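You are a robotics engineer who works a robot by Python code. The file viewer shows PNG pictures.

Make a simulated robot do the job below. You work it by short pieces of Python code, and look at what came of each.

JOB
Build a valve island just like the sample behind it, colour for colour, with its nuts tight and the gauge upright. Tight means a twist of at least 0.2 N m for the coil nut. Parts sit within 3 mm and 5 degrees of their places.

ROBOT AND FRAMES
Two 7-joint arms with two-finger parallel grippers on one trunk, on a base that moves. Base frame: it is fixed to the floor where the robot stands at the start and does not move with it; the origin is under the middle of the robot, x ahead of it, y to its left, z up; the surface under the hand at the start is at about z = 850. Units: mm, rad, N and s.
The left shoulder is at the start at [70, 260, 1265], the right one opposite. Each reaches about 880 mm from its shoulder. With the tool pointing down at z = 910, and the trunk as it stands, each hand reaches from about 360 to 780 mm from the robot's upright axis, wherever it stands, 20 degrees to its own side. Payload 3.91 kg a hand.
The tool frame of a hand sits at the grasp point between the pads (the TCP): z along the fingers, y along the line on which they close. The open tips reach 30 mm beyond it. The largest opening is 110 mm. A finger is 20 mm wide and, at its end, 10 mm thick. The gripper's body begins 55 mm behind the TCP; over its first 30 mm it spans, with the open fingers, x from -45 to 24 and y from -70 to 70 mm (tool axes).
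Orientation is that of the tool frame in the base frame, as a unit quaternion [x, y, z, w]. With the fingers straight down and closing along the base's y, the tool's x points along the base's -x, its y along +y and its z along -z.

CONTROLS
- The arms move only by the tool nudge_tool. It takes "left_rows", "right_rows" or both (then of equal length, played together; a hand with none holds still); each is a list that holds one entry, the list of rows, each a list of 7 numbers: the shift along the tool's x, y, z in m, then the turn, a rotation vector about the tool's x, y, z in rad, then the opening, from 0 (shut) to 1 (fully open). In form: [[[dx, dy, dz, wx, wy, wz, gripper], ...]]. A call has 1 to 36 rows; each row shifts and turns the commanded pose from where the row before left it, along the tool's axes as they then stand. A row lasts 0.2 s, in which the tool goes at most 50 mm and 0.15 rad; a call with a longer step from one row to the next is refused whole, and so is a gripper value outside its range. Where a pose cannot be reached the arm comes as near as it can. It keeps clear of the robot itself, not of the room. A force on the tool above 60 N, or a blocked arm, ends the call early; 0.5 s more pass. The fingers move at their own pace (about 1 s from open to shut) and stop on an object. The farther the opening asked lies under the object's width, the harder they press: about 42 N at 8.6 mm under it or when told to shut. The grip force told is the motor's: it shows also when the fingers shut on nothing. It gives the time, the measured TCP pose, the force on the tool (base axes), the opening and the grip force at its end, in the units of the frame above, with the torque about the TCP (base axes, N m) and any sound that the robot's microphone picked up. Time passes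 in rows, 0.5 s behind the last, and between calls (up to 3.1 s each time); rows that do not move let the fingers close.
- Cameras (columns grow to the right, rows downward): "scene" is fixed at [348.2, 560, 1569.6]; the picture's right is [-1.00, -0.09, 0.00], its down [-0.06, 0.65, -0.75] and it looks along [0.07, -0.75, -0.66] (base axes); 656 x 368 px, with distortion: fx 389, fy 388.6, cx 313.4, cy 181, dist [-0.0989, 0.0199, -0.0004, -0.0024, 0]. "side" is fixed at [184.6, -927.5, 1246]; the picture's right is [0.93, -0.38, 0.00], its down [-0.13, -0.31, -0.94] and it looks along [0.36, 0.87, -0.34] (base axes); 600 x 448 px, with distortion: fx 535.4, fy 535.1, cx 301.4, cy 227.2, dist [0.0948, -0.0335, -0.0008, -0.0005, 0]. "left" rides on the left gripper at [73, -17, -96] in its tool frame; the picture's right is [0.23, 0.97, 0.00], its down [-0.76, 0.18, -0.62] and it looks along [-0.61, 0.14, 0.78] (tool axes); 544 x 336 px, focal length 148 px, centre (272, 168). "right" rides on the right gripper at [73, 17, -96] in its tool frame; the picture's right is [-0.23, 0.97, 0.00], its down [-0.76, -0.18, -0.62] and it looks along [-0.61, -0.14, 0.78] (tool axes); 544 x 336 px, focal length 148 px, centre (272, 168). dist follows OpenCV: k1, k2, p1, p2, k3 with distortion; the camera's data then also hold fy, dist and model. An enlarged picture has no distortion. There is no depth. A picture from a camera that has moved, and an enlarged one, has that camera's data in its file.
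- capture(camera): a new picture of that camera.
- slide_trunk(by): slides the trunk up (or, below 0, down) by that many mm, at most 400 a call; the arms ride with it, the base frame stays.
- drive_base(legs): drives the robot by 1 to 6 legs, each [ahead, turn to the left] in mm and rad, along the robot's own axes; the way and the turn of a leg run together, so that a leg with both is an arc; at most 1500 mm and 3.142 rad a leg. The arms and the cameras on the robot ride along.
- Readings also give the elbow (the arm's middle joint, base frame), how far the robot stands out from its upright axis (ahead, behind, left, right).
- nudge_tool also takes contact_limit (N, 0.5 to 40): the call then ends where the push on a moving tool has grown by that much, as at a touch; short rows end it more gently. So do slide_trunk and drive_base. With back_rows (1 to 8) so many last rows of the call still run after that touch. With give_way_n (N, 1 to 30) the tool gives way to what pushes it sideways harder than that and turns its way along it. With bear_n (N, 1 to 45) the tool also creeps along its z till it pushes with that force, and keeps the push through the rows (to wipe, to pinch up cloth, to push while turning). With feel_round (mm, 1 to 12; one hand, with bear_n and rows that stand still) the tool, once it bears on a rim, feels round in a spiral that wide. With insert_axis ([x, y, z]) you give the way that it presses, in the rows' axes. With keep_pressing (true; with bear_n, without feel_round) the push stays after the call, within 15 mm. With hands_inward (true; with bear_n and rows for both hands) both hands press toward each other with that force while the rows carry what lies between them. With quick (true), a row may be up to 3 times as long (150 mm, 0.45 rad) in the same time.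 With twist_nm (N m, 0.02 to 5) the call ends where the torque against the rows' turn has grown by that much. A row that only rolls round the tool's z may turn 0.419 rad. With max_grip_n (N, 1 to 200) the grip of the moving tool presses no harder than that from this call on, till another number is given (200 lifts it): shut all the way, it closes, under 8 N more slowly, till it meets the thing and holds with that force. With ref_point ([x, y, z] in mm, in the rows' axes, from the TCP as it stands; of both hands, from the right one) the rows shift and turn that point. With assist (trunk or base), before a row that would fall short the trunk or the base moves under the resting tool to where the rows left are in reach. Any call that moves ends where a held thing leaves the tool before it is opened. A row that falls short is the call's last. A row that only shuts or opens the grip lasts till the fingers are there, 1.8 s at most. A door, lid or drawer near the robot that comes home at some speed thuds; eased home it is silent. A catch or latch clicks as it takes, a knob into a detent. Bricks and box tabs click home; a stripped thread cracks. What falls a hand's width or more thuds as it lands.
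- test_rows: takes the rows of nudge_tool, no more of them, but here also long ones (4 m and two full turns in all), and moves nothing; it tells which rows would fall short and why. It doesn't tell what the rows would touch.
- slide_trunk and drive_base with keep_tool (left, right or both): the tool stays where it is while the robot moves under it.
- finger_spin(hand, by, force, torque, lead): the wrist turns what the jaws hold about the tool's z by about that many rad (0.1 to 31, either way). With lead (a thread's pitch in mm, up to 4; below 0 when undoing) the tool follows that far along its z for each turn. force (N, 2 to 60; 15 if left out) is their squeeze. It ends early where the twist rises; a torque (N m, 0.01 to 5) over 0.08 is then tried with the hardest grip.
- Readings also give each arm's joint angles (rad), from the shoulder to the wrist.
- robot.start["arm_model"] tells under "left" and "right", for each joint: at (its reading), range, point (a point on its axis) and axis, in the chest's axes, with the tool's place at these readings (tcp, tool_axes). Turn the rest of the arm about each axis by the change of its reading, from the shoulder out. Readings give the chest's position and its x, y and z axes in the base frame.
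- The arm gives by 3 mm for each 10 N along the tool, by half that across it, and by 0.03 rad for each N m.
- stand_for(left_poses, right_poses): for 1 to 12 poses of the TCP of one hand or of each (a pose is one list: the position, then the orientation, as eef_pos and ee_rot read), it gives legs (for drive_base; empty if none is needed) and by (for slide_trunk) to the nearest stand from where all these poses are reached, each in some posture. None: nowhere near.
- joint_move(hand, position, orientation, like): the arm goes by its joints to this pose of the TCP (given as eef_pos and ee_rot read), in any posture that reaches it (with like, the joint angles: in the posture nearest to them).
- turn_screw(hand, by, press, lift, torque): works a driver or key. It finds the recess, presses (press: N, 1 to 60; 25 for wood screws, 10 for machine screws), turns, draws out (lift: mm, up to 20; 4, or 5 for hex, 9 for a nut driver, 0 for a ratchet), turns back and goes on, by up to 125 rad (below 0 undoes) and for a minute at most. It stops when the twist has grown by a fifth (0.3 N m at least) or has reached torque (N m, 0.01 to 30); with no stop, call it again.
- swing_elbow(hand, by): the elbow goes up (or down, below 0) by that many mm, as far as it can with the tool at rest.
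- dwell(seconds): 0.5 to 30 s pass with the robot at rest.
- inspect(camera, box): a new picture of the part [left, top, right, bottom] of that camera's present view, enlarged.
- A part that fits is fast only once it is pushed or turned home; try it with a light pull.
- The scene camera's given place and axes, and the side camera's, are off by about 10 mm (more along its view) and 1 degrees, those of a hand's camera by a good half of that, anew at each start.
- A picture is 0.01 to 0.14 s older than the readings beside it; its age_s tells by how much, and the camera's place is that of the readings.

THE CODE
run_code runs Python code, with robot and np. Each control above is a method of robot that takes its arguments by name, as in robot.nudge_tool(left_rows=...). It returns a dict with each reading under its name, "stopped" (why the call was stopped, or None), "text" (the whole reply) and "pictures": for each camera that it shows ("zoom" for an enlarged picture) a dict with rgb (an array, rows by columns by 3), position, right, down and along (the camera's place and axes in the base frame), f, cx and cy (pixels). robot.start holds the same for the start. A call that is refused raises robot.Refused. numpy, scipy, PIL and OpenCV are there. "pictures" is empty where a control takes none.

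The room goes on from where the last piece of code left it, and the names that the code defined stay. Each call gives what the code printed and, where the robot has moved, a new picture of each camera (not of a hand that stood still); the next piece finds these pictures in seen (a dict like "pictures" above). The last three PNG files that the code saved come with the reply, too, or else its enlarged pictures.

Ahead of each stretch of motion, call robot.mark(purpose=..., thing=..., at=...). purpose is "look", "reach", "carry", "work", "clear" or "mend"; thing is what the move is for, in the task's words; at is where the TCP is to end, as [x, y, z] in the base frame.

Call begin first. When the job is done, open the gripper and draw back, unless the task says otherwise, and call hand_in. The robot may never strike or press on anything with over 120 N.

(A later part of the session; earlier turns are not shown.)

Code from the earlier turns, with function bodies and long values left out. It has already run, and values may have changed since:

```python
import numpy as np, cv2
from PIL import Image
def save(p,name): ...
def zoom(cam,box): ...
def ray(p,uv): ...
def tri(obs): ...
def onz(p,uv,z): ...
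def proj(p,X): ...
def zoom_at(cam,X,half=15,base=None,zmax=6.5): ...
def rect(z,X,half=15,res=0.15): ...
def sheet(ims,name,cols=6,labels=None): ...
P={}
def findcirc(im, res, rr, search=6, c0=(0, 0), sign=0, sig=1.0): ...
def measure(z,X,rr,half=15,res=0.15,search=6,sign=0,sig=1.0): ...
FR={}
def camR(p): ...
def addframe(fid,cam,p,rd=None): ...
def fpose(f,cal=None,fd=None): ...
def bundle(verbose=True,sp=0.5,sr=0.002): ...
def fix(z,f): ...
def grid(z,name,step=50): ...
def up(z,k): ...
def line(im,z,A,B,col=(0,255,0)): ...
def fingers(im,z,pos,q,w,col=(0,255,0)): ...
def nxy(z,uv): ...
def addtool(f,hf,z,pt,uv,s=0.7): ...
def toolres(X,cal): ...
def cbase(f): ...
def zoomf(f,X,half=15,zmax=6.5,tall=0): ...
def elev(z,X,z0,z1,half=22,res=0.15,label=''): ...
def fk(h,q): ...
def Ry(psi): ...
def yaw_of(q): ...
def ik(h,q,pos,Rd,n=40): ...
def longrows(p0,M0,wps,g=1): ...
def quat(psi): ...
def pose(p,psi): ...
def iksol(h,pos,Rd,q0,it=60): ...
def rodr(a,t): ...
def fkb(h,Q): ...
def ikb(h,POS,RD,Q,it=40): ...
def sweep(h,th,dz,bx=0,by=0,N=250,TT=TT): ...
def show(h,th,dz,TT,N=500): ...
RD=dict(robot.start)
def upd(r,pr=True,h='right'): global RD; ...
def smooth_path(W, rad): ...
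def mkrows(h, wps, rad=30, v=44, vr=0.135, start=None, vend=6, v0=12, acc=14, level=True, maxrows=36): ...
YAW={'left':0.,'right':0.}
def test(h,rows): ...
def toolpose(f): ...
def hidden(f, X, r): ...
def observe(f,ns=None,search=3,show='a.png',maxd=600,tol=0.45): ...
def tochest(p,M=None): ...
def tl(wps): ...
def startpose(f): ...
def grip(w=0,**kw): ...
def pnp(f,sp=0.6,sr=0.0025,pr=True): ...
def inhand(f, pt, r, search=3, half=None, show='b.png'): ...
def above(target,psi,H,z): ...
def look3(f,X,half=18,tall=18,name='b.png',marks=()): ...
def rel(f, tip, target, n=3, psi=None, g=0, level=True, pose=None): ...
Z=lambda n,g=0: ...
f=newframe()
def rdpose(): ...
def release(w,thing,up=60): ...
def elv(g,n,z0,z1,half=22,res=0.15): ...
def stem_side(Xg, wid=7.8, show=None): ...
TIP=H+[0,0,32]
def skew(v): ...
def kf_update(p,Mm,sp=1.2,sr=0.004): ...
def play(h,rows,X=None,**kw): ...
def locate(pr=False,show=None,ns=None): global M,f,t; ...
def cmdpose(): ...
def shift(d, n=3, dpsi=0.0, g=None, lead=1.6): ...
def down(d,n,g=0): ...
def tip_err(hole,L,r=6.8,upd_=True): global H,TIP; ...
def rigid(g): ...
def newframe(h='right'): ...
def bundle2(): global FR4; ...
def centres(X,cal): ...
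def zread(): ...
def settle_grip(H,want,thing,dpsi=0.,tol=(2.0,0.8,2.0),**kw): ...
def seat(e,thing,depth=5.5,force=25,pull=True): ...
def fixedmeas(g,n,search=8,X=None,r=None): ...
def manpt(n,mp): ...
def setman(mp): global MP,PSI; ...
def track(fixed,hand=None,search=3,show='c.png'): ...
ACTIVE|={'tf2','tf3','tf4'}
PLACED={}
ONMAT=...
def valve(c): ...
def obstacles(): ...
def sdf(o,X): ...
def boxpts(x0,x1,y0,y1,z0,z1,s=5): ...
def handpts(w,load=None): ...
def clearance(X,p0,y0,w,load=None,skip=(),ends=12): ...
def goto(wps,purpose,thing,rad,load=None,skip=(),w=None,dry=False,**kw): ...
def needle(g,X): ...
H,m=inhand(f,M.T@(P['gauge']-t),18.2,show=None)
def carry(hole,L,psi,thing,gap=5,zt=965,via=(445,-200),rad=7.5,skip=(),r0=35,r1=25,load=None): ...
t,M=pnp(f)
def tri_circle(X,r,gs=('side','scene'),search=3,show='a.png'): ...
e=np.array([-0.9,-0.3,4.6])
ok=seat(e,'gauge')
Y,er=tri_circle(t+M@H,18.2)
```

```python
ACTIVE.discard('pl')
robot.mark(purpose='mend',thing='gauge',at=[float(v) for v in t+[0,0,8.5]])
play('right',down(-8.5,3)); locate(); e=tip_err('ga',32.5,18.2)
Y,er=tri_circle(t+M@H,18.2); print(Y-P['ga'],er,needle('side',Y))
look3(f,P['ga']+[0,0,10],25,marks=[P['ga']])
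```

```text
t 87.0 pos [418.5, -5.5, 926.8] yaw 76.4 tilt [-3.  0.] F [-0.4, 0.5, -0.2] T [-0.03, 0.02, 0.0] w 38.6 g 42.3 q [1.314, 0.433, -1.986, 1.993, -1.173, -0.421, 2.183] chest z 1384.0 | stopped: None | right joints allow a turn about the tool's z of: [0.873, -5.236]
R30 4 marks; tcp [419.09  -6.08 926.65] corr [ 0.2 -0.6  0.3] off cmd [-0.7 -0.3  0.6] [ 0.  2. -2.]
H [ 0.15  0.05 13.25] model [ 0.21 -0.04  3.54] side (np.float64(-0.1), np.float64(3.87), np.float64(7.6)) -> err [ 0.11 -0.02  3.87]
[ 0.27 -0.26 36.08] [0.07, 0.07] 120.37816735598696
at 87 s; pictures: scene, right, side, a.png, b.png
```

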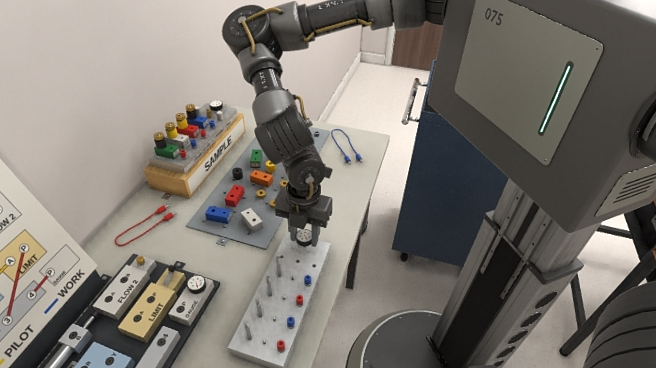

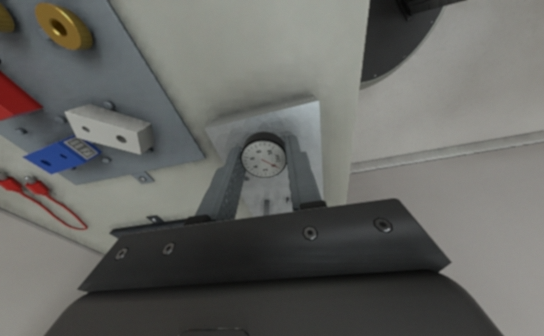

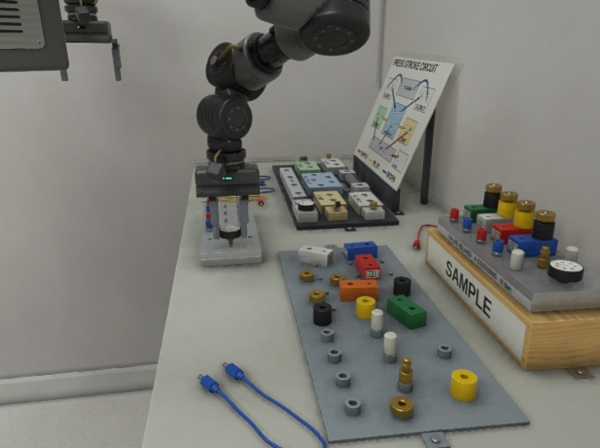

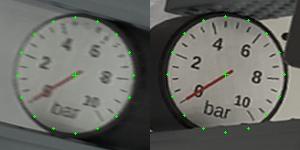

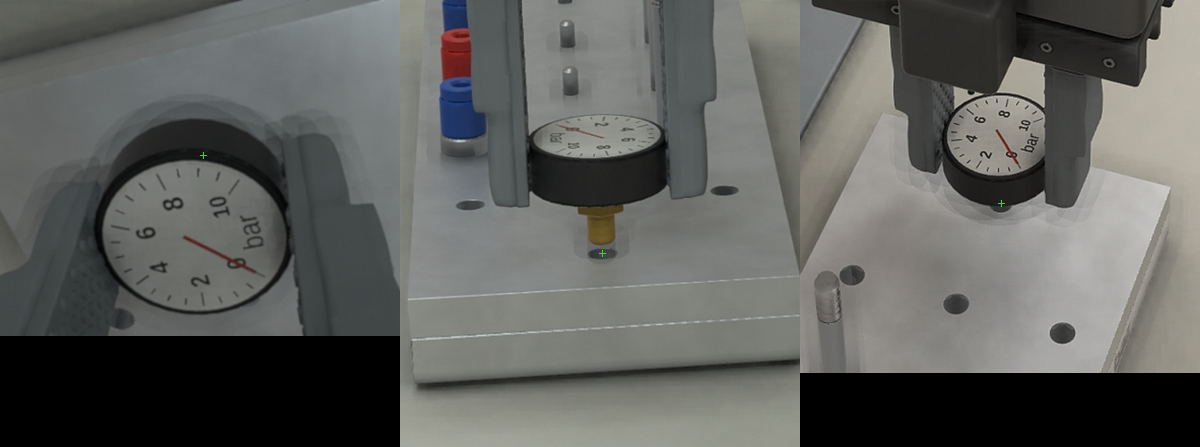

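```python
def pulltest(target=6):
    z1=zread(); F=RD['right_ft_force'][2]
    r=play('right',down(-(F*0.36+0.3),3)+Z(2)); F=r['right_ft_force'][2]; txt=r['text']
    for k in range(2):
        if F>-target+1.8 and zread()-z1<2 and 'pop' not in txt:
            r=play('right',down(-min((target+F)*0.32,3.5),1)+Z(2)); F=r['right_ft_force'][2]; txt+=r['text']
    print('rose',round(zread()-z1,1),'pull',F)
    return F<-3.5 and zread()-z1<2 and 'pop' not in txt
ok=seat(np.array([0.1,-0.15,3.8]),'gauge',force=28,pull=False); print(ok)
if ok:
    locate(); Y,er=tri_circle(t+M@H,18.2); print(Y-P['ga'],er)
    ok=pulltest(); print(ok)
locate(); Y,er=tri_circle(t+M@H,18.2); print(Y-P['ga'],er,needle('side',Y))
look3(f,P['ga']+[0,0,10],25,marks=[P['ga']])
```

```text
t 88.3 pos [418.8, -6.0, 917.8] yaw 76.4 tilt [-3.  0.] F [1.0, 0.3, -0.8] T [0.02, 0.01, -0.01] w 38.6 g 41.8 q [1.293, 0.431, -1.99, 1.967, -1.159, -0.433, 2.157] chest z 1383.2 | stopped: None | right joints allow a turn about the tool's z of: [0.873, -5.236]
depth about 5.2
t 89.3 pos [420.5, -5.5, 913.5] yaw 76.4 tilt [ 3. -0.] F [1.6, -2.9, 27.4] T [-0.14, 0.0, 0.03] w 38.6 g 42.2 q [1.281, 0.429, -1.99, 1.95, -1.154, -0.44, 2.145] chest z 1383.4 | stopped: None | right joints allow a turn about the tool's z of: [0.873, -5.236] heard: snap
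depth about 9.5
True
R31 4 marks; tcp [419.49  -6.06 912.7 ] corr [-0.3  0.3 -0.4] off cmd [-0.1 -0.4  8.8] [-1. -3. -2.]
[ 0.28 -0.12 22.41] [0.13, 0.13]
t 90.4 pos [420.5, -5.5, 913.5] yaw 76.4 tilt [ 1. -2.] F [2.2, 0.2, -2.2] T [-0.01, -0.13, 0.0] w 38.6 g 41.9 q [1.281, 0.429, -1.988, 1.958, -1.159, -0.443, 2.152] chest z 1383.8 | stopped: None | right joints allow a turn about the tool's z of: [0.873, -5.236]
t 91.1 pos [420.5, -5.5, 913.5] yaw 76.4 tilt [ 1. -2.] F [-1.1, 0.4, -5.9] T [-0.04, -0.13, 0.01] w 38.6 g 42.4 q [1.281, 0.429, -1.988, 1.958, -1.159, -0.442, 2.152] chest z 1383.9 | stopped: None | right joints allow a turn about the tool's z of: [0.873, -5.236]
rose 0.0 pull -5.9
True
R32 4 marks; tcp [419.56  -5.96 912.84] corr [-0.3  0.1 -0.3] off cmd [-0.1 -0.3 -2.5] [-1. -1. -2.]
[ 0.33 -0.12 22.42] [0.13, 0.13] 120.81088179405256
at 91 s; pictures: scene, right, side, a.png, b.png
```

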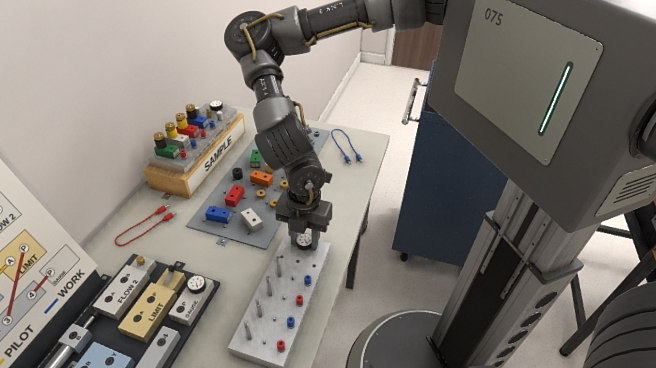

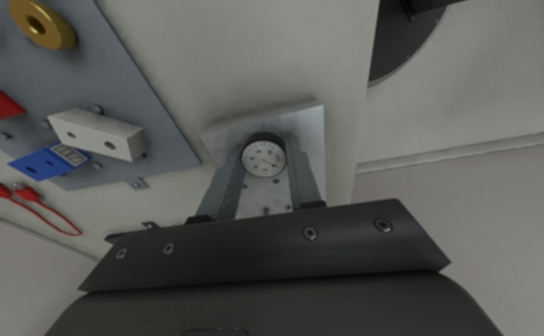

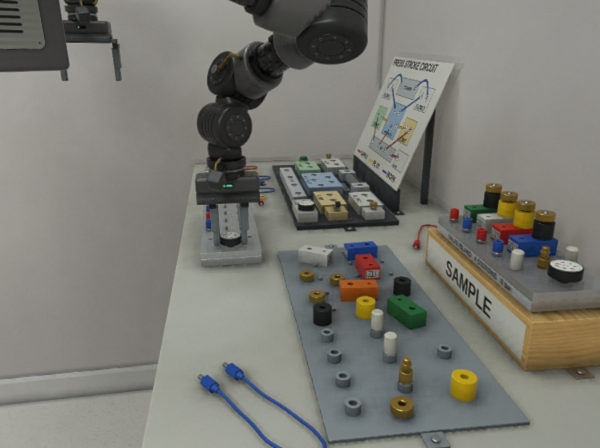

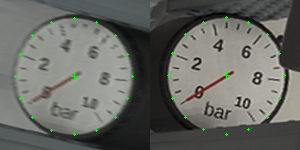

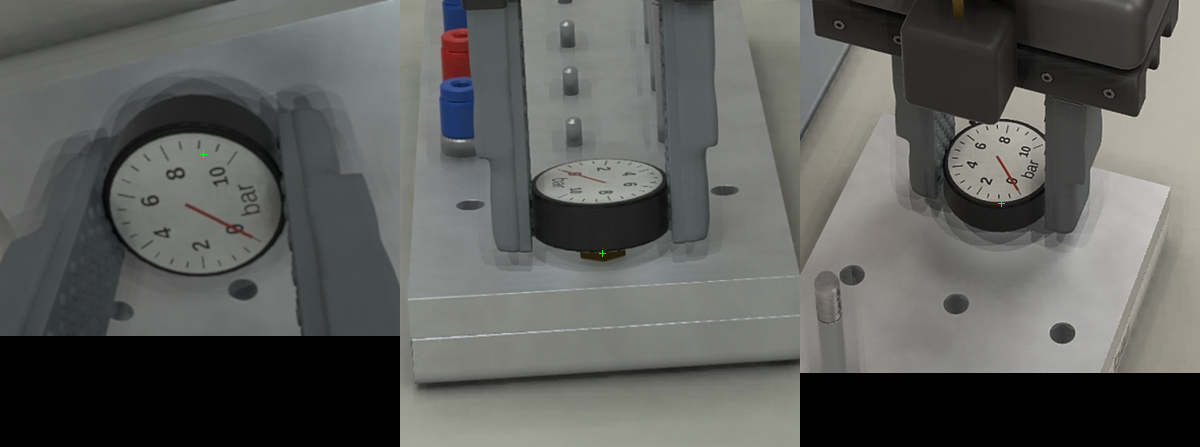

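```python
PLACED['gauge']=('ga',('c',20,900.5)); ACTIVE.add('pl')
ims=[]
for n,zt,r in[('sil1',891.8,6.2),('sil2',891.8,6.2),('plug',880,7.6)]:
    Y,er=tri_circle([P[n][0],P[n][1],zt],r,show=n+'.png'); print(n,Y,er,Y-P[n]); ims.append(np.array(Image.open(n+'.png')))
    P[n+'_m']=Y
sheet(ims,'a.png',3)
sheet([elv('side',P[n+'_m'],850,900,half=14,res=0.1) for n in['sil1','sil2','plug']],'b.png',3)
import os
for n in['sil1','sil2','plug']: os.remove(n+'.png')
```

```text
sil1 [ 515.71 -413.75  893.51] [1.13, 1.13] [-1.49 -2.47  1.77]
sil2 [ 531.94 -353.72  892.78] [0.5, 0.5] [ 0.4  -1.79  1.51]
plug [ 501.86 -470.63  880.84] [1.64, 1.64] [ -1.19  -0.74 -15.02]
at 91 s; pictures: a.png, b.png
```

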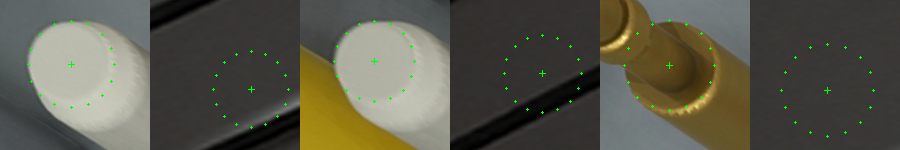

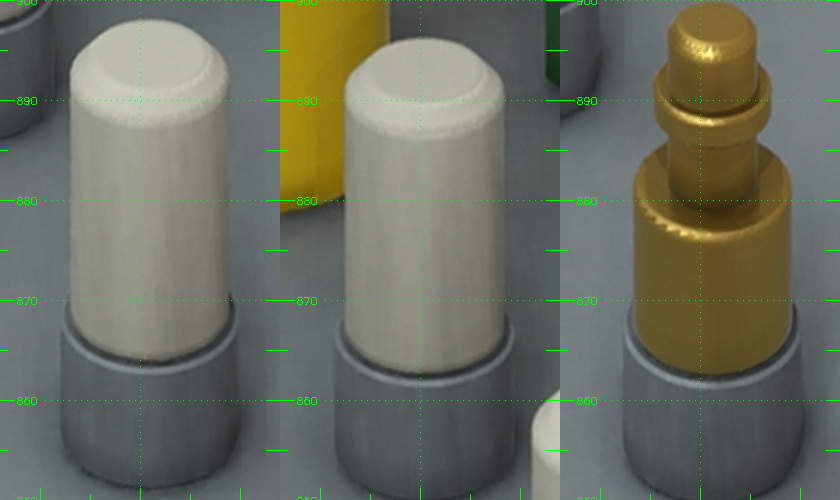

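```python
release(52,'gauge')
p,_=cmdpose(); X0=P['plug']
goto([(p[0],p[1],965,76.4,52),(X0[0],X0[1],968,166,28),(X0[0],X0[1],900,166,28)],'reach','brass plug',[0,30,35,0],skip=('gauge','plug'),w=40)
locate(pr=True)
ims=[]
for zt,r in[(896,3.3),(888.7,5.8),(880,7.7)]:
    h,m=inhand(f,M.T@(np.r_[X0[:2],zt]-t),r,show=None); print(h,m['Y'],m['r']); ims.append(m['im'])
sheet(ims,'a.png'); look3(f,np.r_[X0[:2],880],marks=[np.r_[X0[:2],896]])
track({'side':['sf','sr'],'scene':['sf','pl','sr','st1','st2','st3','st4']},show=None)
```

```text
t 92.3 pos [420.8, -5.1, 913.5] yaw 76.4 tilt [ 1. -2.] F [-0.1, 0.1, 0.1] T [0.01, -0.01, 0.0] w 52.4 g 0.0 q [1.281, 0.429, -1.986, 1.955, -1.159, -0.442, 2.149] chest z 1384.0 | stopped: None | right joints allow a turn about the tool's z of: [0.873, -5.236]
19 rows; clearances [(2.5, 'nut0', 'vertical'), (11.3, 'manifold', 'vertical'), (11.6, 'sock_plug', 'vertical'), (16.3, 'sil1', 'vertical'), (21.6, 'sock_sil1', 'vertical')]
t 96.8 pos [502.5, -470.1, 899.9] yaw 165.9 tilt [ 2. -2.] F [-0.8, 0.7, 0.4] T [-0.03, 0.02, -0.02] w 28.3 g 0.1 q [1.206, 1.487, -2.098, 1.614, -0.682, -0.066, -0.799] chest z 1384.0 | stopped: None | right joints allow a turn about the tool's z of: [3.84, -2.094]
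R33 pnp {'nut1': 0.05, 'nut3': 0.09, 'vG_big': 0.04, 'vG_sm': 0.03, 'vO_big': 0.05, 'vO_sm': 0.08, 'vW_big': 0.02, 'ycoil0': 0.03, 'ycoil1': 0.05} corr [ 0.32 -0.15  0.07] [ 0.2 -0.7  0.9]
R33 9 marks; tcp [ 502.85 -470.44  899.63] corr [ 0.3 -0.1  0.1] off cmd [-0.2 -0.5 -0.4] [-3. -2. -1.]
[ 0.7  -1.85  3.63] [ 503.99 -468.82  896.  ] 3.5327040266133505
[-0.36 -1.97 10.93] [ 503.   -468.47  888.7 ] 5.703435309511718
[ 0.77 -1.72 19.63] [ 504.05 -469.01  880.  ] 7.480944714601813
manifold [1.09 4.84] deg 0.40 [('side', 'sf', 0.1), ('side', 'sr', 0.05), ('scene', 'sf', 0.1), ('scene', 'pl', 0.04), ('scene', 'sr', 0.04), ('scene', 'st1', 0.05), ('scene', 'st2', 0.13), ('scene', 'st3', 0.11), ('scene', 'st4', 0.08)] [0. 0. 0.]
at 97 s; pictures: scene, right, side, a.png, b.png
```

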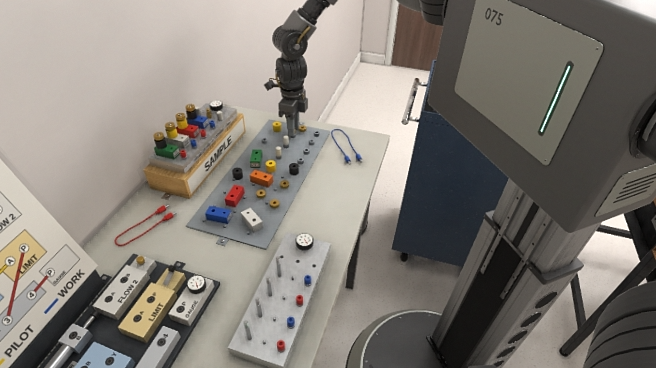

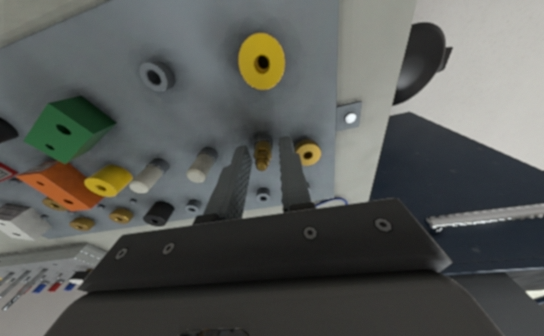

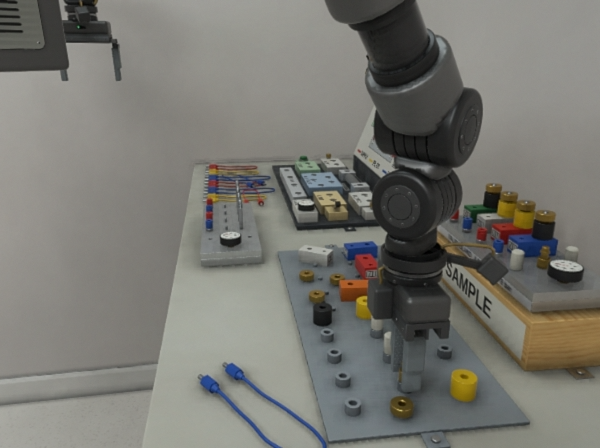

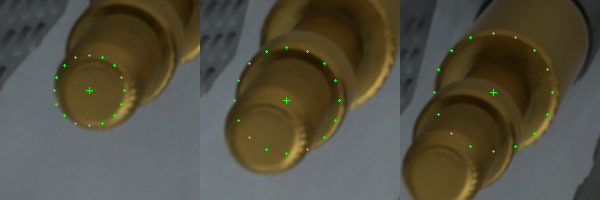

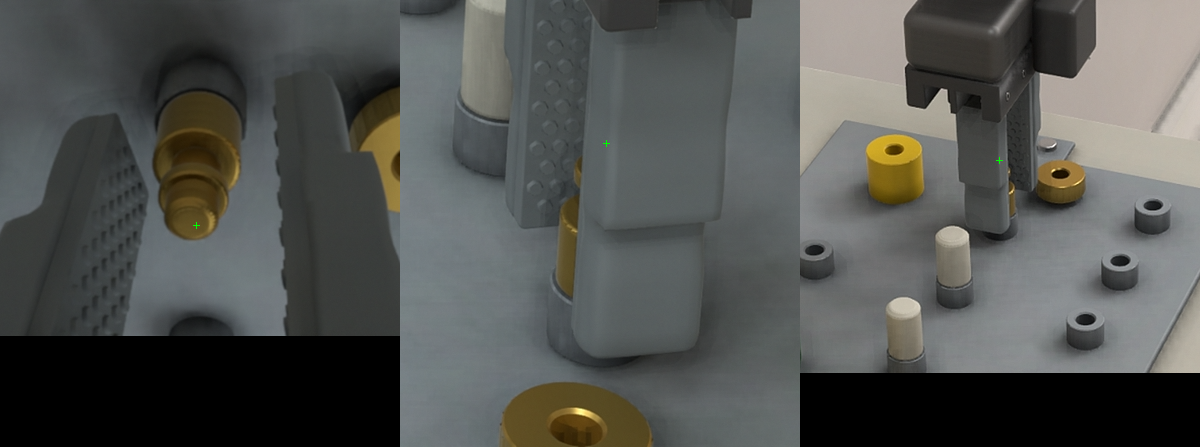

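```python
ims=[]
for n in['sil1','sil2']:
    for g in[f,'scene']:
        m=fixedmeas(g,None,3,X=np.r_[P[n][:2]+[.7,1],891.8],r=6.0); print(n,g,m['Y'],m['r']); ims.append(m['im'])
sheet(ims,'c.png')
P['plug']=np.array([504.0,-468.9,880.]); H=M.T@(P['plug']-t)
settle_grip(H,[H[0],0,H[2]],'brass plug')
locate(); H,m=inhand(f,M.T@(P['plug']-t),7.5,show=None,search=1.5); print(H,m['Y']-P['plug'])
assert 13.5<RD['right_gripper_width']<16.5
del ONMAT['plug']; ACTIVE.discard('pl')
carry('pl',23.7,256.5,'brass plug',via=None,rad=8,skip=('sock_plug',),zt=968)
locate(pr=True); e=tip_err('pl',23.7,7.5)
look3(f,P['pl']+[0,0,8],marks=[P['pl']])
```

```text
sil1 R33 [ 518.42 -410.57  891.8 ] 6.177540020858695
sil1 scene [ 518.49 -411.73  891.8 ] 6.557179328349873
sil2 R33 [ 532.61 -352.39  891.8 ] 6.523936119262682
sil2 scene [ 532.76 -353.32  891.8 ] 6.463647691337069
t 98.1 pos [503.6, -468.7, 899.0] yaw 165.7 tilt [ 1. -4.] F [-0.1, -0.3, 0.2] T [-0.01, 0.03, -0.02] w 14.6 g 41.8 q [1.206, 1.484, -2.096, 1.614, -0.686, -0.068, -0.794] chest z 1384.0 | stopped: None | right joints allow a turn about the tool's z of: [3.665, -2.269]
R34 10 marks; tcp [ 503.96 -468.61  899.11] corr [ 0.1 -0.1  0.3] off cmd [ 0.5 -0.4 -0.6] [-2. -2. -1.]
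[ 0.51 -0.23 19.11] [0.55 0.34 0.  ]
19 rows; clearances [(5.0, 'manifold', 'vertical'), (13.1, 'nut0', 'vertical'), (15.7, 'gauge', 'vertical'), (20.1, 'gauge', 'travel')]
t 102.3 pos [428.6, 37.5, 925.6] yaw -103.6 tilt [-2.  3.] F [-1.3, -0.1, -0.4] T [0.0, 0.01, 0.0] w 14.6 g 41.7 q [1.307, 0.337, -1.955, 1.855, -1.176, -0.365, -0.99] chest z 1387.0 | stopped: None | right joints allow a turn about the tool's z of: [4.014, -2.094]
R35 pnp {'sf': 0.09, 'sr': 0.04, 'st4': 0.11, 'tf4': 0.13, 'vB_big': 0.03, 'vB_sm': 0.02, 'vW_big': 0.05} corr [ 0.15  1.1  -0.22] [0.9 1.3 0.4]
R35 7 marks; tcp [428.25  38.77 924.81] corr [ 0.2  1.1 -0.2] off cmd [-1.2  0.8 -0.4] [ 3.  5. -1.]
H [-1.2  -2.78 19.12] model [-3.12 -0.45  4.63] side (np.float64(1.52), np.float64(13.71), np.float64(15.1)) -> err [-3.12 -0.45  4.63]
at 102 s; pictures: scene, right, side, c.png, b.png
```

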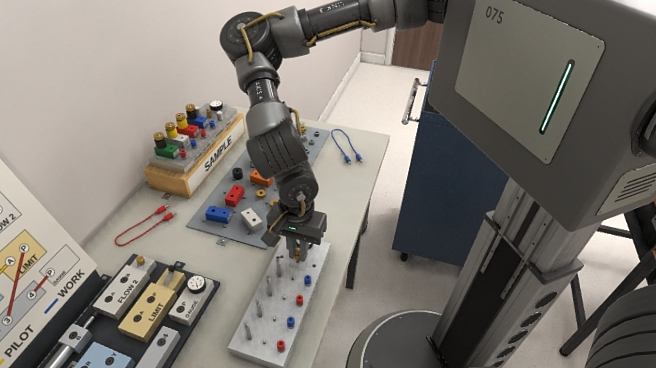

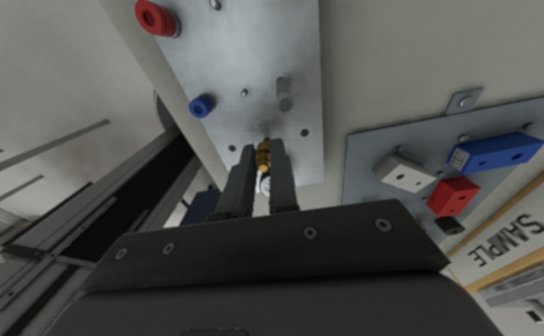

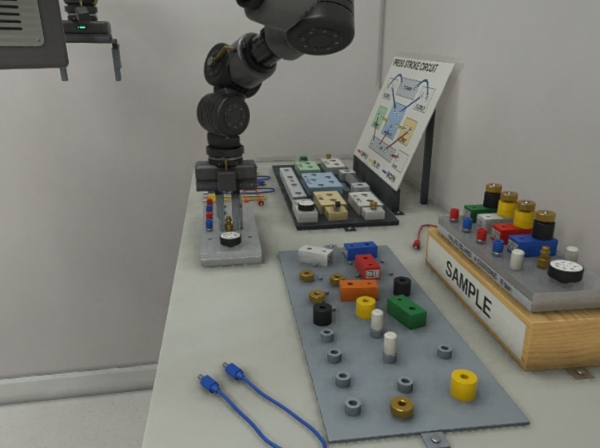

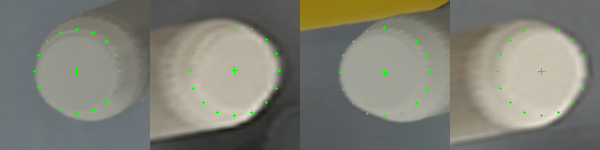

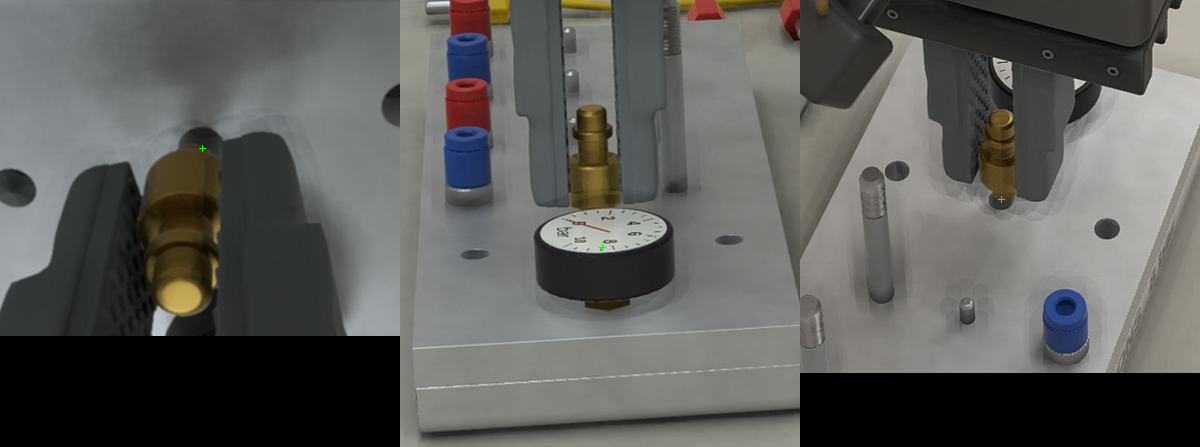

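```python
Ht,m=inhand(f,[0.5,0,3.1],3.0,show=None,search=2); print(Ht,m['r'])
Y,er=tri_circle(t+M@Ht,3.0,gs=(f,'scene','side'),search=2); print(Y-P['pl'],er,M.T@(Y-t))
Xg=t+M@[Ht[0],0,Ht[2]+39.7]; print(Xg-P['pl'])
def outline(g,prof,X0,Mx=np.eye(3),half=16,k=1.5,tall=16,c=None):
    # circles (height over X0, radius) drawn on an enlarged picture
    X0=np.array(X0); z=up(zoomf(g,X0+[0,0,8] if c is None else c,half,tall=tall),k); im=np.ascontiguousarray(z['rgb']).copy()
    for dz,r in prof:
        for a in np.linspace(0,2*np.pi,28,endpoint=False):
            u=proj(z,X0+Mx@[r*np.cos(a),r*np.sin(a),dz]); cv2.circle(im,(int(round(u[0])),int(round(u[1]))),0,(0,255,0),-1)
    u=proj(z,X0+[0,0,12] if c is None else c); h,w=im.shape[:2]; s=210; l=int(np.clip(u[0]-s,0,w-2*s)); tp=int(np.clip(u[1]-s*1.15,0,max(0,h-2.3*s)))
    return im[tp:tp+int(2.3*s),l:l+2*s]
Mx=M@np.diag([1,-1,-1])
sheet([outline(g,[(0.8,3.9),(10,8),(23.4,8),(39.7,3)],Xg,Mx,k=2.2) for g in[f,'side','scene']],'b.png',3)
```

```text
[-0.08 -0.02  3.1 ] 2.9118730215792
[-1.44  0.03 44.3 ] [0.14, 0.31, 0.27] [-0.26 -0.07  3.14]
[-1.51  0.31  4.65]
at 102 s; pictures: a.png, b.png
```

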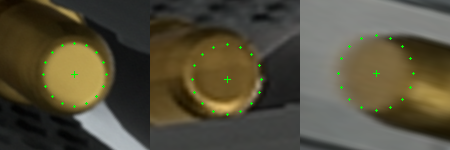

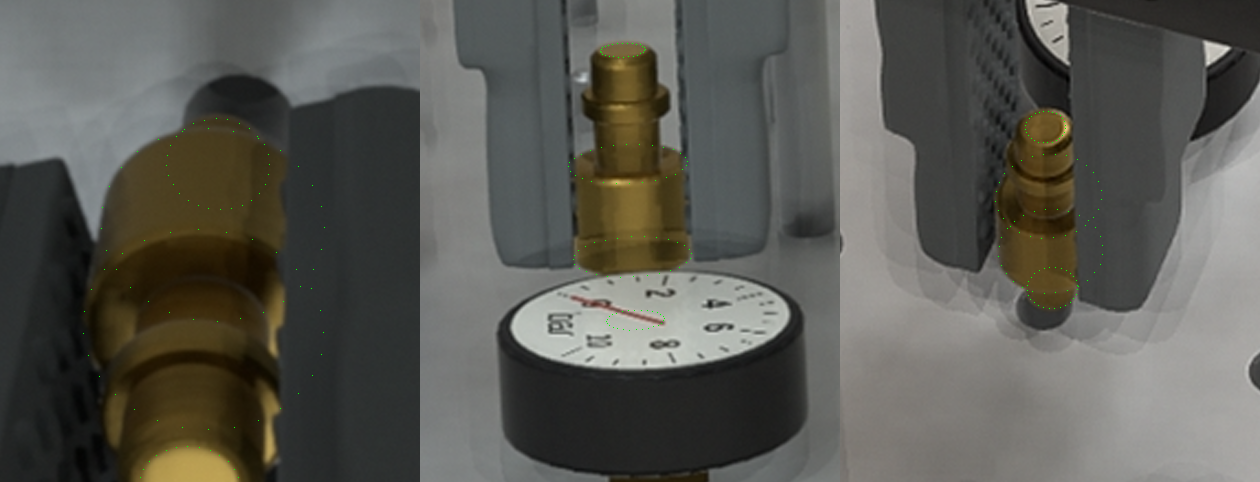

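```python
H=Ht; ok=seat(np.array([-1.5,0.25,4.65]),'brass plug',force=27,pull=False); print(ok)
if ok: ok=pulltest(); print(ok)
locate(); Y,er=tri_circle(t+M@H,3.0,gs=(f,'scene','side'),search=2); print(Y-P['pl'],er)
```

```text
t 103.7 pos [430.5, 38.5, 914.7] yaw -103.6 tilt [-3.  0.] F [-0.4, -0.3, 3.7] T [-0.04, 0.08, 0.02] w 14.6 g 42.4 q [1.293, 0.335, -1.96, 1.829, -1.162, -0.37, -1.016] chest z 1386.4 | stopped: None | right joints allow a turn about the tool's z of: [4.014, -2.094]
depth about 6.2
t 104.8 pos [429.8, 38.7, 910.3] yaw -103.6 tilt [0. 3.] F [0.0, -3.4, 25.4] T [-0.12, 0.03, 0.03] w 14.6 g 41.7 q [1.279, 0.332, -1.963, 1.808, -1.152, -0.38, -1.033] chest z 1387.6 | stopped: None | right joints allow a turn about the tool's z of: [4.014, -2.094] heard: snap
depth about 10.7
True
t 105.9 pos [430.0, 38.6, 910.4] yaw -103.6 tilt [-2.  3.] F [0.0, 1.8, -0.8] T [0.08, -0.02, 0.03] w 14.6 g 42.2 q [1.279, 0.337, -1.962, 1.817, -1.152, -0.38, -1.03] chest z 1387.1 | stopped: None | right joints allow a turn about the tool's z of: [4.014, -2.094]
t 106.6 pos [430.1, 38.7, 910.4] yaw -103.6 tilt [-4.  2.] F [-0.4, 0.1, -5.9] T [0.02, 0.0, -0.01] w 14.6 g 41.4 q [1.279, 0.335, -1.962, 1.817, -1.154, -0.379, -1.03] chest z 1387.7 | stopped: None | right joints allow a turn about the tool's z of: [4.014, -2.094]
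rose 0.1 pull -5.9
True
R36 5 marks; tcp [429.7   38.32 910.42] corr [-0.2  0.2  0. ] off cmd [-1.1  0.5 -1.6] [ 4.  5. -1.]
[ 0.42 -0.12 30.21] [0.23, 0.27, 0.12]
at 107 s; pictures: scene, right, side, a.png
```

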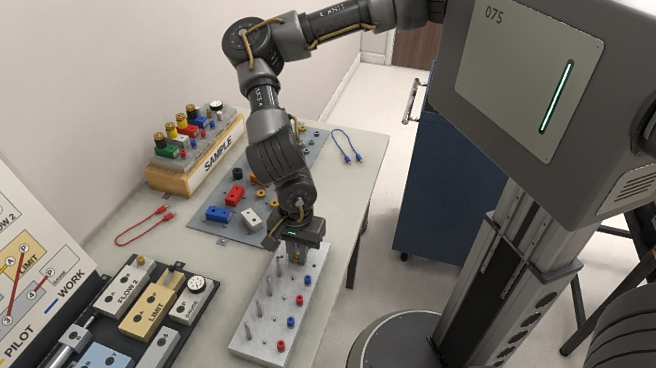

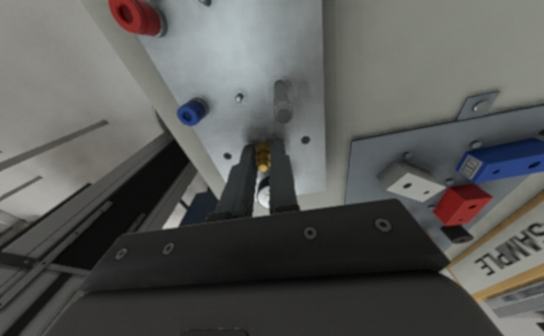

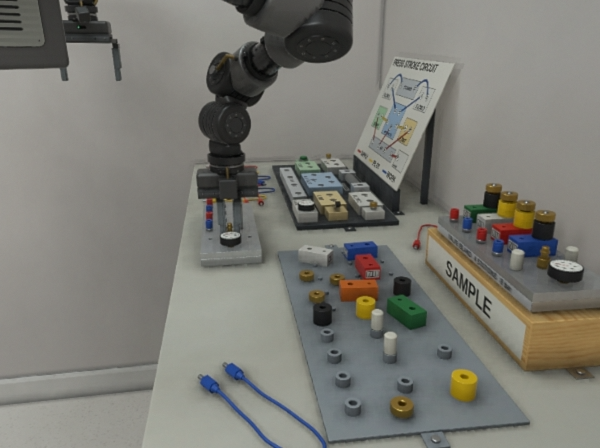

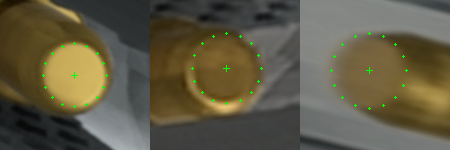

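```python
def pulltest(target=6):
    z1=zread(); F=RD['right_ft_force'][2]
    r=play('right',down(-(F*0.36+1.8),4)+Z(2)); F=r['right_ft_force'][2]; txt=r['text']
    if F>-4 and zread()-z1<2 and 'pop' not in txt:
        r=play('right',down(-min((target+F)*0.32,3.5),1)+Z(2)); F=r['right_ft_force'][2]; txt+=r['text']
    print('rose',round(zread()-z1,1),'pull',F)
    return F<-3.5 and zread()-z1<2 and 'pop' not in txt
PLACED['plug']=('pl',('c',8,907.5))
P['sil1']=np.array([518.4,-410.8,892.3]); P['sil2']=np.array([532.7,-352.6,892.3])
release(28,'brass plug')
p,_=cmdpose(); X0=P['sil1']
goto([(p[0],p[1],968,256.5,28),(X0[0],X0[1],965,166,28),(X0[0],X0[1],904,166,28)],'reach','silencer',[0,25,35,0],skip=('plug',))
locate(pr=True)
ims=[]
for zt,r in[(892.3,5.5),(890,7.9)]:
    h,m=inhand(f,M.T@(np.r_[X0[:2],zt]-t),r,show=None,search=2); print(h,m['Y'],m['r']); ims.append(m['im'])
sheet(ims,'a.png')
SIL=[(0.8,3.9),(10,8),(33.8,8),(36,5.5)]
sheet([outline(g,SIL[1:],X0-[0,0,36],k=1.8,c=X0-[0,0,12]) for g in[f,'side','scene']],'b.png',3)
```

```text
t 107.6 pos [430.2, 39.0, 910.4] yaw -103.6 tilt [-4.  2.] F [1.2, -0.6, -0.2] T [0.0, -0.01, 0.03] w 28.6 g 0.1 q [1.279, 0.333, -1.962, 1.813, -1.154, -0.379, -1.03] chest z 1387.8 | stopped: None | right joints allow a turn about the tool's z of: [4.014, -2.094]
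19 rows; clearances [(5.2, 'sil1', 'vertical'), (8.0, 'manifold', 'vertical'), (9.1, 'sock_sil1', 'vertical'), (17.3, 'gauge', 'vertical'), (21.1, 'sil1', 'travel'), (23.0, 'sil2', 'vertical')]
t 111.8 pos [518.6, -410.1, 904.3] yaw 166.2 tilt [-2. -2.] F [0.5, 0.0, 0.4] T [0.0, 0.0, 0.03] w 28.6 g 0.2 q [1.243, 1.401, -2.065, 1.691, -0.766, -0.143, -0.665] chest z 1385.8 | stopped: None | right joints allow a turn about the tool's z of: [3.665, -2.269]
R37 pnp {'nut0': 0.04, 'nut1': 0.09, 'nut2': 0.06, 'nut3': 0.14, 'st3': 0.14, 'vG_big': 0.07, 'vG_sm': 0.05, 'vO_big': 0.04, 'vO_sm': 0.08, 'vR_sm': 0.04, 'vW_big': 0.13, 'vW_sm': 0.07, 'ycoil1': 0.05} corr [-0.37  0.4  -0.16] [ 1.   1.  -0.5]
R37 13 marks; tcp [ 518.46 -410.48  904.32] corr [-0.4  0.4 -0.2] off cmd [0.1 0.3 0.3] [-1.  3.  3.]
[ 0.29  0.72 12.02] [ 518.55 -411.26  892.3 ] 5.995632442708331
[ 0.07  0.67 14.32] [ 518.33 -411.17  890.  ] 8.00889499639218
at 112 s; pictures: scene, right, side, a.png, b.png
```

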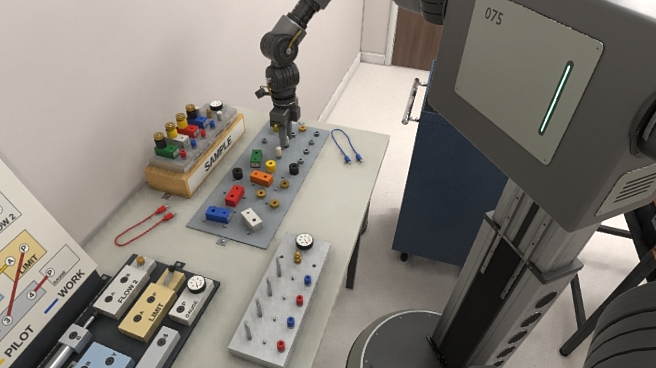

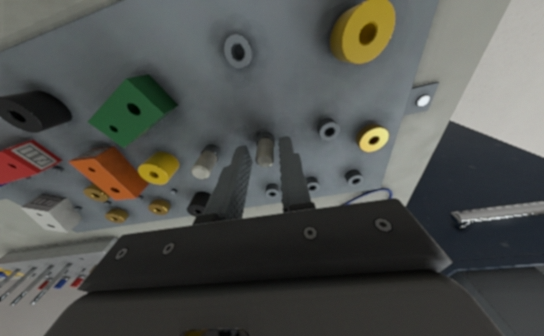

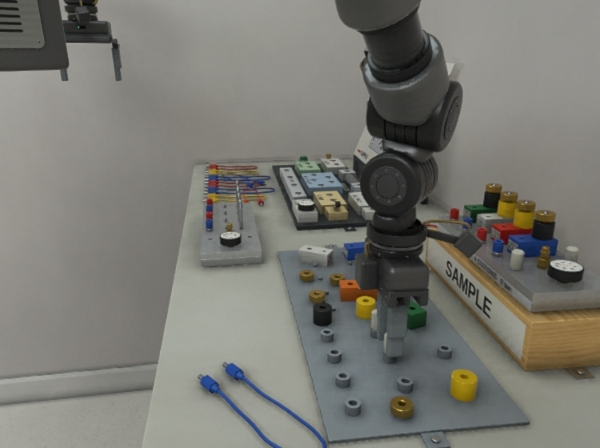

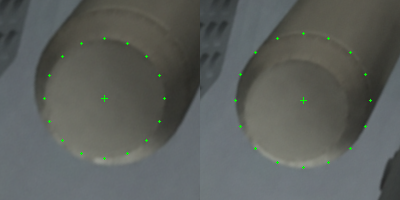

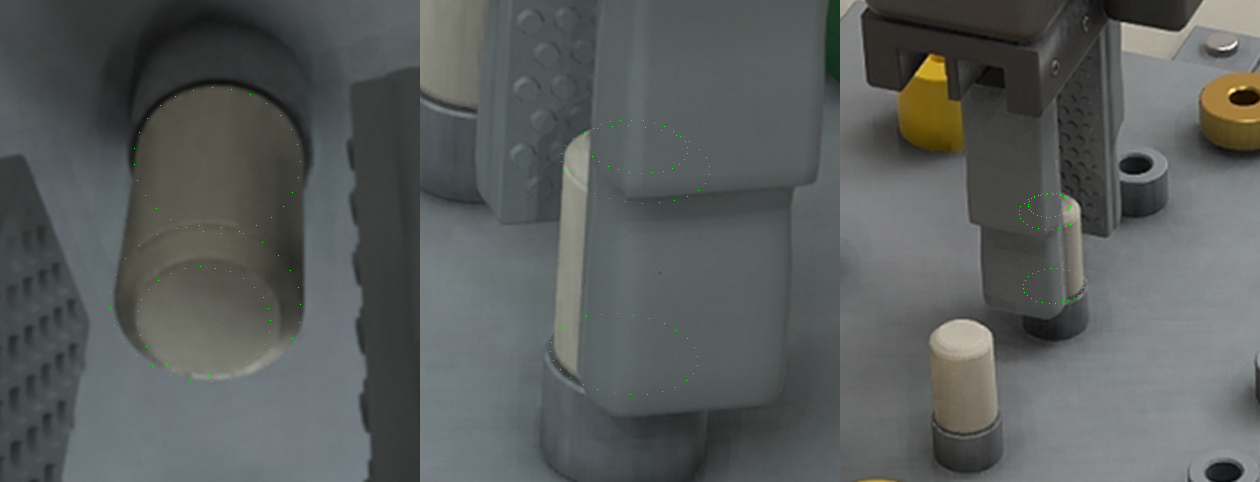

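```python
def tip_err(hole,L,r=6.8,search=1.5,side=True):
    global H,TIP
    H,m=inhand(f,[H[0],0,H[2]],r,show='a.png',search=search)
    TIP=np.array([H[0],H[1]*0.5,H[2]+L]); Xg=t+M@TIP; s=stem_side(Xg) if side else None
    e=Xg-P[hole]
    if s is not None and abs(s['w']-7.7)<0.7 and abs(s['off'])<3:
        e[:2]+=s['r']*s['off']
        if abs(s['ztip']-Xg[2])<2: e[2]=s['ztip']-P[hole][2]
    print('H',H,round(m['r'],1),'model',Xg-P[hole],'side',None if s is None else (round(s['off'],2),round(s['ztip']-P[hole][2],2),round(s['w'],1)),'-> err',e)
    return e
H=h; P['sil1']=m['Y'].copy()
settle_grip(H,[H[0],0,H[2]],'silencer')
locate(); H,m=inhand(f,M.T@(P['sil1']-t),8,show=None,search=1.5); print(H,m['Y']-P['sil1'])
assert 13.5<RD['right_gripper_width']<16.5
del ONMAT['sil1']; ACTIVE.discard('sr')
carry('sr',33.7,166.5,'silencer',via=None,rad=8,skip=('sock_sil1',),zt=968)
locate(pr=True); e=tip_err('sr',33.7,8)
sheet([outline(g,SIL,P['sr']+e,k=1.8) for g in[f,'side','scene']],'b.png',3)
```

```text
t 112.6 pos [518.9, -410.4, 904.1] yaw 166.2 tilt [-2. -2.] F [-1.1, 0.5, 0.3] T [0.0, 0.02, 0.0] w 14.4 g 42.3 q [1.243, 1.401, -2.063, 1.691, -0.766, -0.141, -0.665] chest z 1385.8 | stopped: None | right joints allow a turn about the tool's z of: [3.665, -2.269]
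R38 13 marks; tcp [ 518.79 -410.77  904.15] corr [-0.3  0.4 -0.2] off cmd [ 0.3 -0.  -0.1] [-1.  2.  3.]
[-0.15 -0.63 14.15] [0.43 1.02 0.  ]
17 rows; clearances [(5.0, 'manifold', 'vertical'), (20.0, 'gauge', 'vertical'), (20.6, 'plug', 'vertical'), (20.9, 'st4', 'vertical'), (24.9, 'plug', 'travel')]
t 116.5 pos [465.0, 30.1, 930.6] yaw 166.4 tilt [-2. -2.] F [0.3, 0.9, -0.1] T [0.02, -0.03, -0.01] w 14.4 g 41.7 q [1.314, 0.391, -1.916, 1.78, -1.182, -0.318, 0.45] chest z 1389.0 | stopped: None | right joints allow a turn about the tool's z of: [2.618, -3.665]
R39 pnp {'st1': 0.02, 'st2': 0.1, 'st3': 0.07} corr [-0.32  0.18  0.22] [ 0.4 -0.1  1.3]
R39 3 marks; tcp [465.69  30.07 930.56] corr [-0.3  0.2  0.2] off cmd [-1.   0.4  0.3] [-2.  2.  2.]
H [-0.4   0.04 14.15] 8.0 model [-1.35  0.31  5.34] side (np.float64(0.28), np.float64(5.53), np.float64(7.6)) -> err [-1.08  0.24  5.53]
at 117 s; pictures: scene, right, side, a.png, b.png
```

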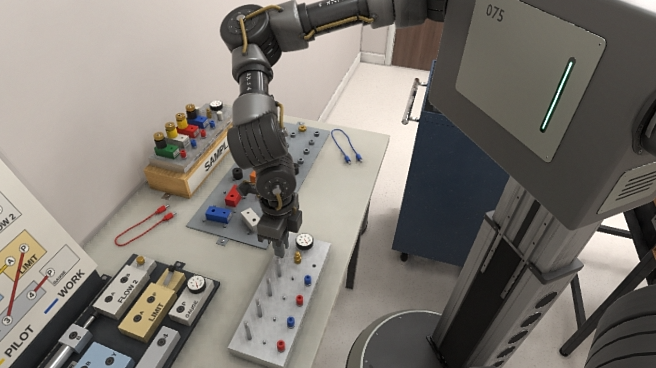

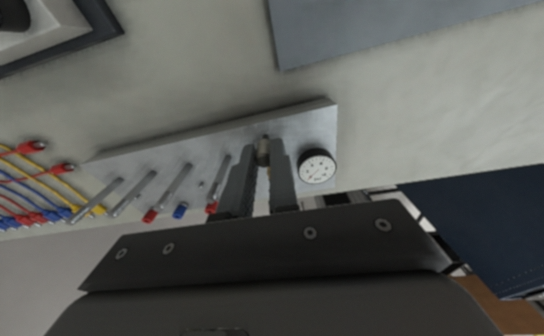

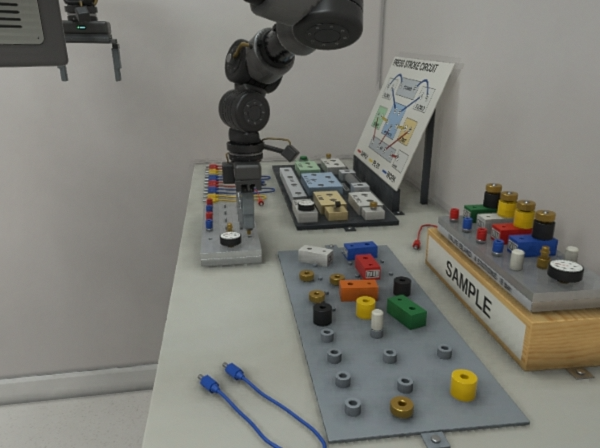

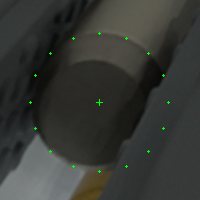

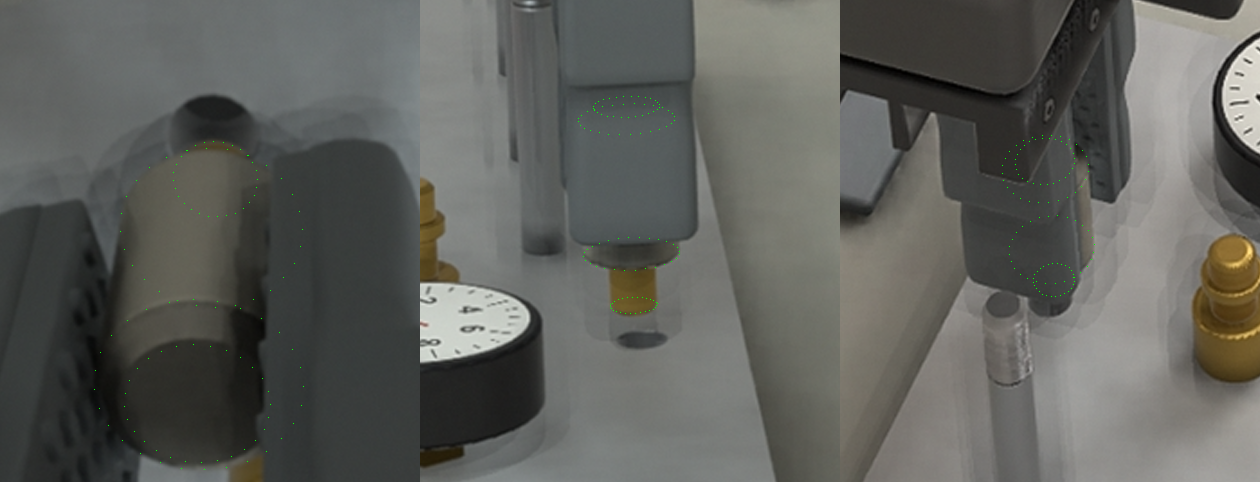

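```python
ok=seat(e,'silencer',force=27,pull=False); print(ok)
if ok: ok=pulltest(); print(ok)
locate(); print(inhand(f,[H[0],0,H[2]],8,show=None,search=1.5)[1]['Y']-P['sr'])
assert ok
PLACED['silr']=('sr',('c',8,903.5))
release(28,'silencer')
p,_=cmdpose(); X0=P['sil2']+[0,-0.3,-2.3]
goto([(p[0],p[1],968,166.5,28),(X0[0],X0[1],965,166,28),(X0[0],X0[1],904,166,28)],'reach','silencer',[0,25,35,0],skip=('silr',))
locate(); H,m=inhand(f,M.T@(X0-t),8,show=None,search=2); print(H,m['Y']-X0,m['r']); P['sil2']=m['Y'].copy()
assert np.linalg.norm(m['Y']-X0)<1.8
settle_grip(H,[H[0],0,H[2]],'silencer')
locate(); H,m=inhand(f,M.T@(P['sil2']-t),8,show=None,search=1.5); print(H,m['Y']-P['sil2'])
assert 13.5<RD['right_gripper_width']<16.5
del ONMAT['sil2']; ACTIVE.discard('sf')
carry('sf',33.7,166.5,'silencer',via=None,rad=8,skip=('sock_sil2',),zt=970)
locate(pr=True); e=tip_err('sf',33.7,8)
sheet([outline(g,SIL,P['sf']+e,k=1.8) for g in[f,'side','scene']],'b.png',3)
```

```text
t 118.0 pos [466.0, 30.1, 921.7] yaw 166.4 tilt [-4. -4.] F [-0.3, 0.1, 3.2] T [-0.06, 0.07, -0.02] w 14.4 g 42.0 q [1.299, 0.387, -1.922, 1.751, -1.168, -0.325, 0.426] chest z 1389.0 | stopped: None | right joints allow a turn about the tool's z of: [2.618, -3.665]
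depth about 3.4
t 119.1 pos [467.4, 30.2, 915.4] yaw 166.6 tilt [-0. -4.] F [0.0, -1.9, 24.4] T [-0.11, 0.07, 0.01] w 14.4 g 42.0 q [1.285, 0.384, -1.925, 1.73, -1.155, -0.332, 0.407] chest z 1390.7 | stopped: None | right joints allow a turn about the tool's z of: [2.618, -3.491] heard: snap
depth about 9.7
True
t 120.4 pos [467.5, 30.2, 915.5] yaw 166.6 tilt [-2. -2.] F [-0.1, 0.9, -3.1] T [0.03, 0.07, 0.01] w 14.4 g 42.3 q [1.285, 0.387, -1.922, 1.738, -1.159, -0.332, 0.412] chest z 1389.2 | stopped: None | right joints allow a turn about the tool's z of: [2.618, -3.665]
t 121.1 pos [467.6, 30.1, 915.5] yaw 166.6 tilt [-4.  0.] F [-0.2, 2.8, -6.6] T [0.09, 0.02, -0.01] w 14.4 g 41.8 q [1.285, 0.389, -1.92, 1.74, -1.157, -0.333, 0.41] chest z 1389.3 | stopped: None | right joints allow a turn about the tool's z of: [2.618, -3.665]
rose 0.1 pull -6.6
True
R40 1 marks; tcp [467.08  29.74 915.45] corr [-0.2 -0.  -0.1] off cmd [-0.6  0.3 -2.9] [-1.  4.  2.]
[ 0.12  0.08 23.93]
t 122.1 pos [467.9, 30.2, 915.5] yaw 166.6 tilt [-2. -2.] F [0.3, 0.2, -0.5] T [0.0, -0.03, -0.01] w 28.8 g 0.0 q [1.285, 0.387, -1.92, 1.737, -1.159, -0.332, 0.412] chest z 1389.4 | stopped: None | right joints allow a turn about the tool's z of: [2.618, -3.665]
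16 rows; clearances [(4.9, 'sil2', 'vertical'), (8.9, 'sock_sil2', 'vertical'), (14.2, 'st4', 'vertical'), (14.3, 'manifold', 'vertical'), (16.2, 'gauge', 'vertical'), (19.1, 'st4', 'travel'), (20.6, 'ycoil1', 'vertical')]
t 125.7 pos [532.3, -352.6, 903.1] yaw 166.2 tilt [-4. -2.] F [-0.3, 0.7, -0.4] T [-0.04, -0.03, -0.02] w 28.8 g 0.1 q [1.22, 1.285, -2.012, 1.71, -0.81, -0.194, -0.536] chest z 1390.8 | stopped: None | right joints allow a turn about the tool's z of: [3.491, -2.443]
R41 13 marks; tcp [ 532.44 -353.32  903.18] corr [ 0.3 -0.3  0.4] off cmd [-0.3 -0.4 -0.8] [-0.  3.  3.]
[ 0.13 -0.63 13.17] [-0.02  0.15  0.  ] 8.006136703558655
t 126.4 pos [532.5, -352.5, 902.9] yaw 166.2 tilt [-4. -2.] F [0.3, 0.4, -0.9] T [-0.04, 0.0, -0.01] w 14.4 g 41.5 q [1.22, 1.283, -2.012, 1.709, -0.808, -0.192, -0.538] chest z 1390.8 | stopped: None | right joints allow a turn about the tool's z of: [3.491, -2.443]
R42 14 marks; tcp [ 532.67 -353.27  902.95] corr [ 0.3 -0.3  0.4] off cmd [-0.  -0.3 -0.4] [-0.  3.  3.]
[ 0.22 -0.43 12.95] [ 0.27 -0.16  0.  ]
17 rows; clearances [(5.0, 'manifold', 'vertical'), (19.8, 'plug', 'travel'), (20.0, 'gauge', 'vertical'), (20.6, 'plug', 'vertical'), (22.3, 'gauge', 'travel'), (23.4, 'fit4', 'vertical')]
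t 130.2 pos [391.9, 47.4, 929.0] yaw 166.8 tilt [-4. -2.] F [0.1, -1.0, -0.5] T [0.0, 0.0, 0.0] w 14.4 g 42.1 q [1.351, 0.246, -2.028, 1.941, -1.162, -0.377, 0.749] chest z 1382.9 | stopped: None | right joints allow a turn about the tool's z of: [2.269, -3.84]
R43 pnp {'st3': 0.0, 'st4': 0.01, 'tf1': 0.08, 'tf2': 0.14, 'tf3': 0.06, 'tf4': 0.12} corr [0.04 0.1  0.23] [-1.4  0.4 -1.7]
R43 6 marks; tcp [392.14  47.53 929.24] corr [0.  0.1 0.2] off cmd [-0.2  0.1  0.2] [-3.  3.  2.]
H [-0.05 -0.08 12.95] 8.0 model [-0.64  0.1   5.21] side (np.float64(0.18), np.float64(4.98), np.float64(7.6)) -> err [-0.46  0.06  4.98]
at 130 s; pictures: scene, right, side, a.png, b.png
```

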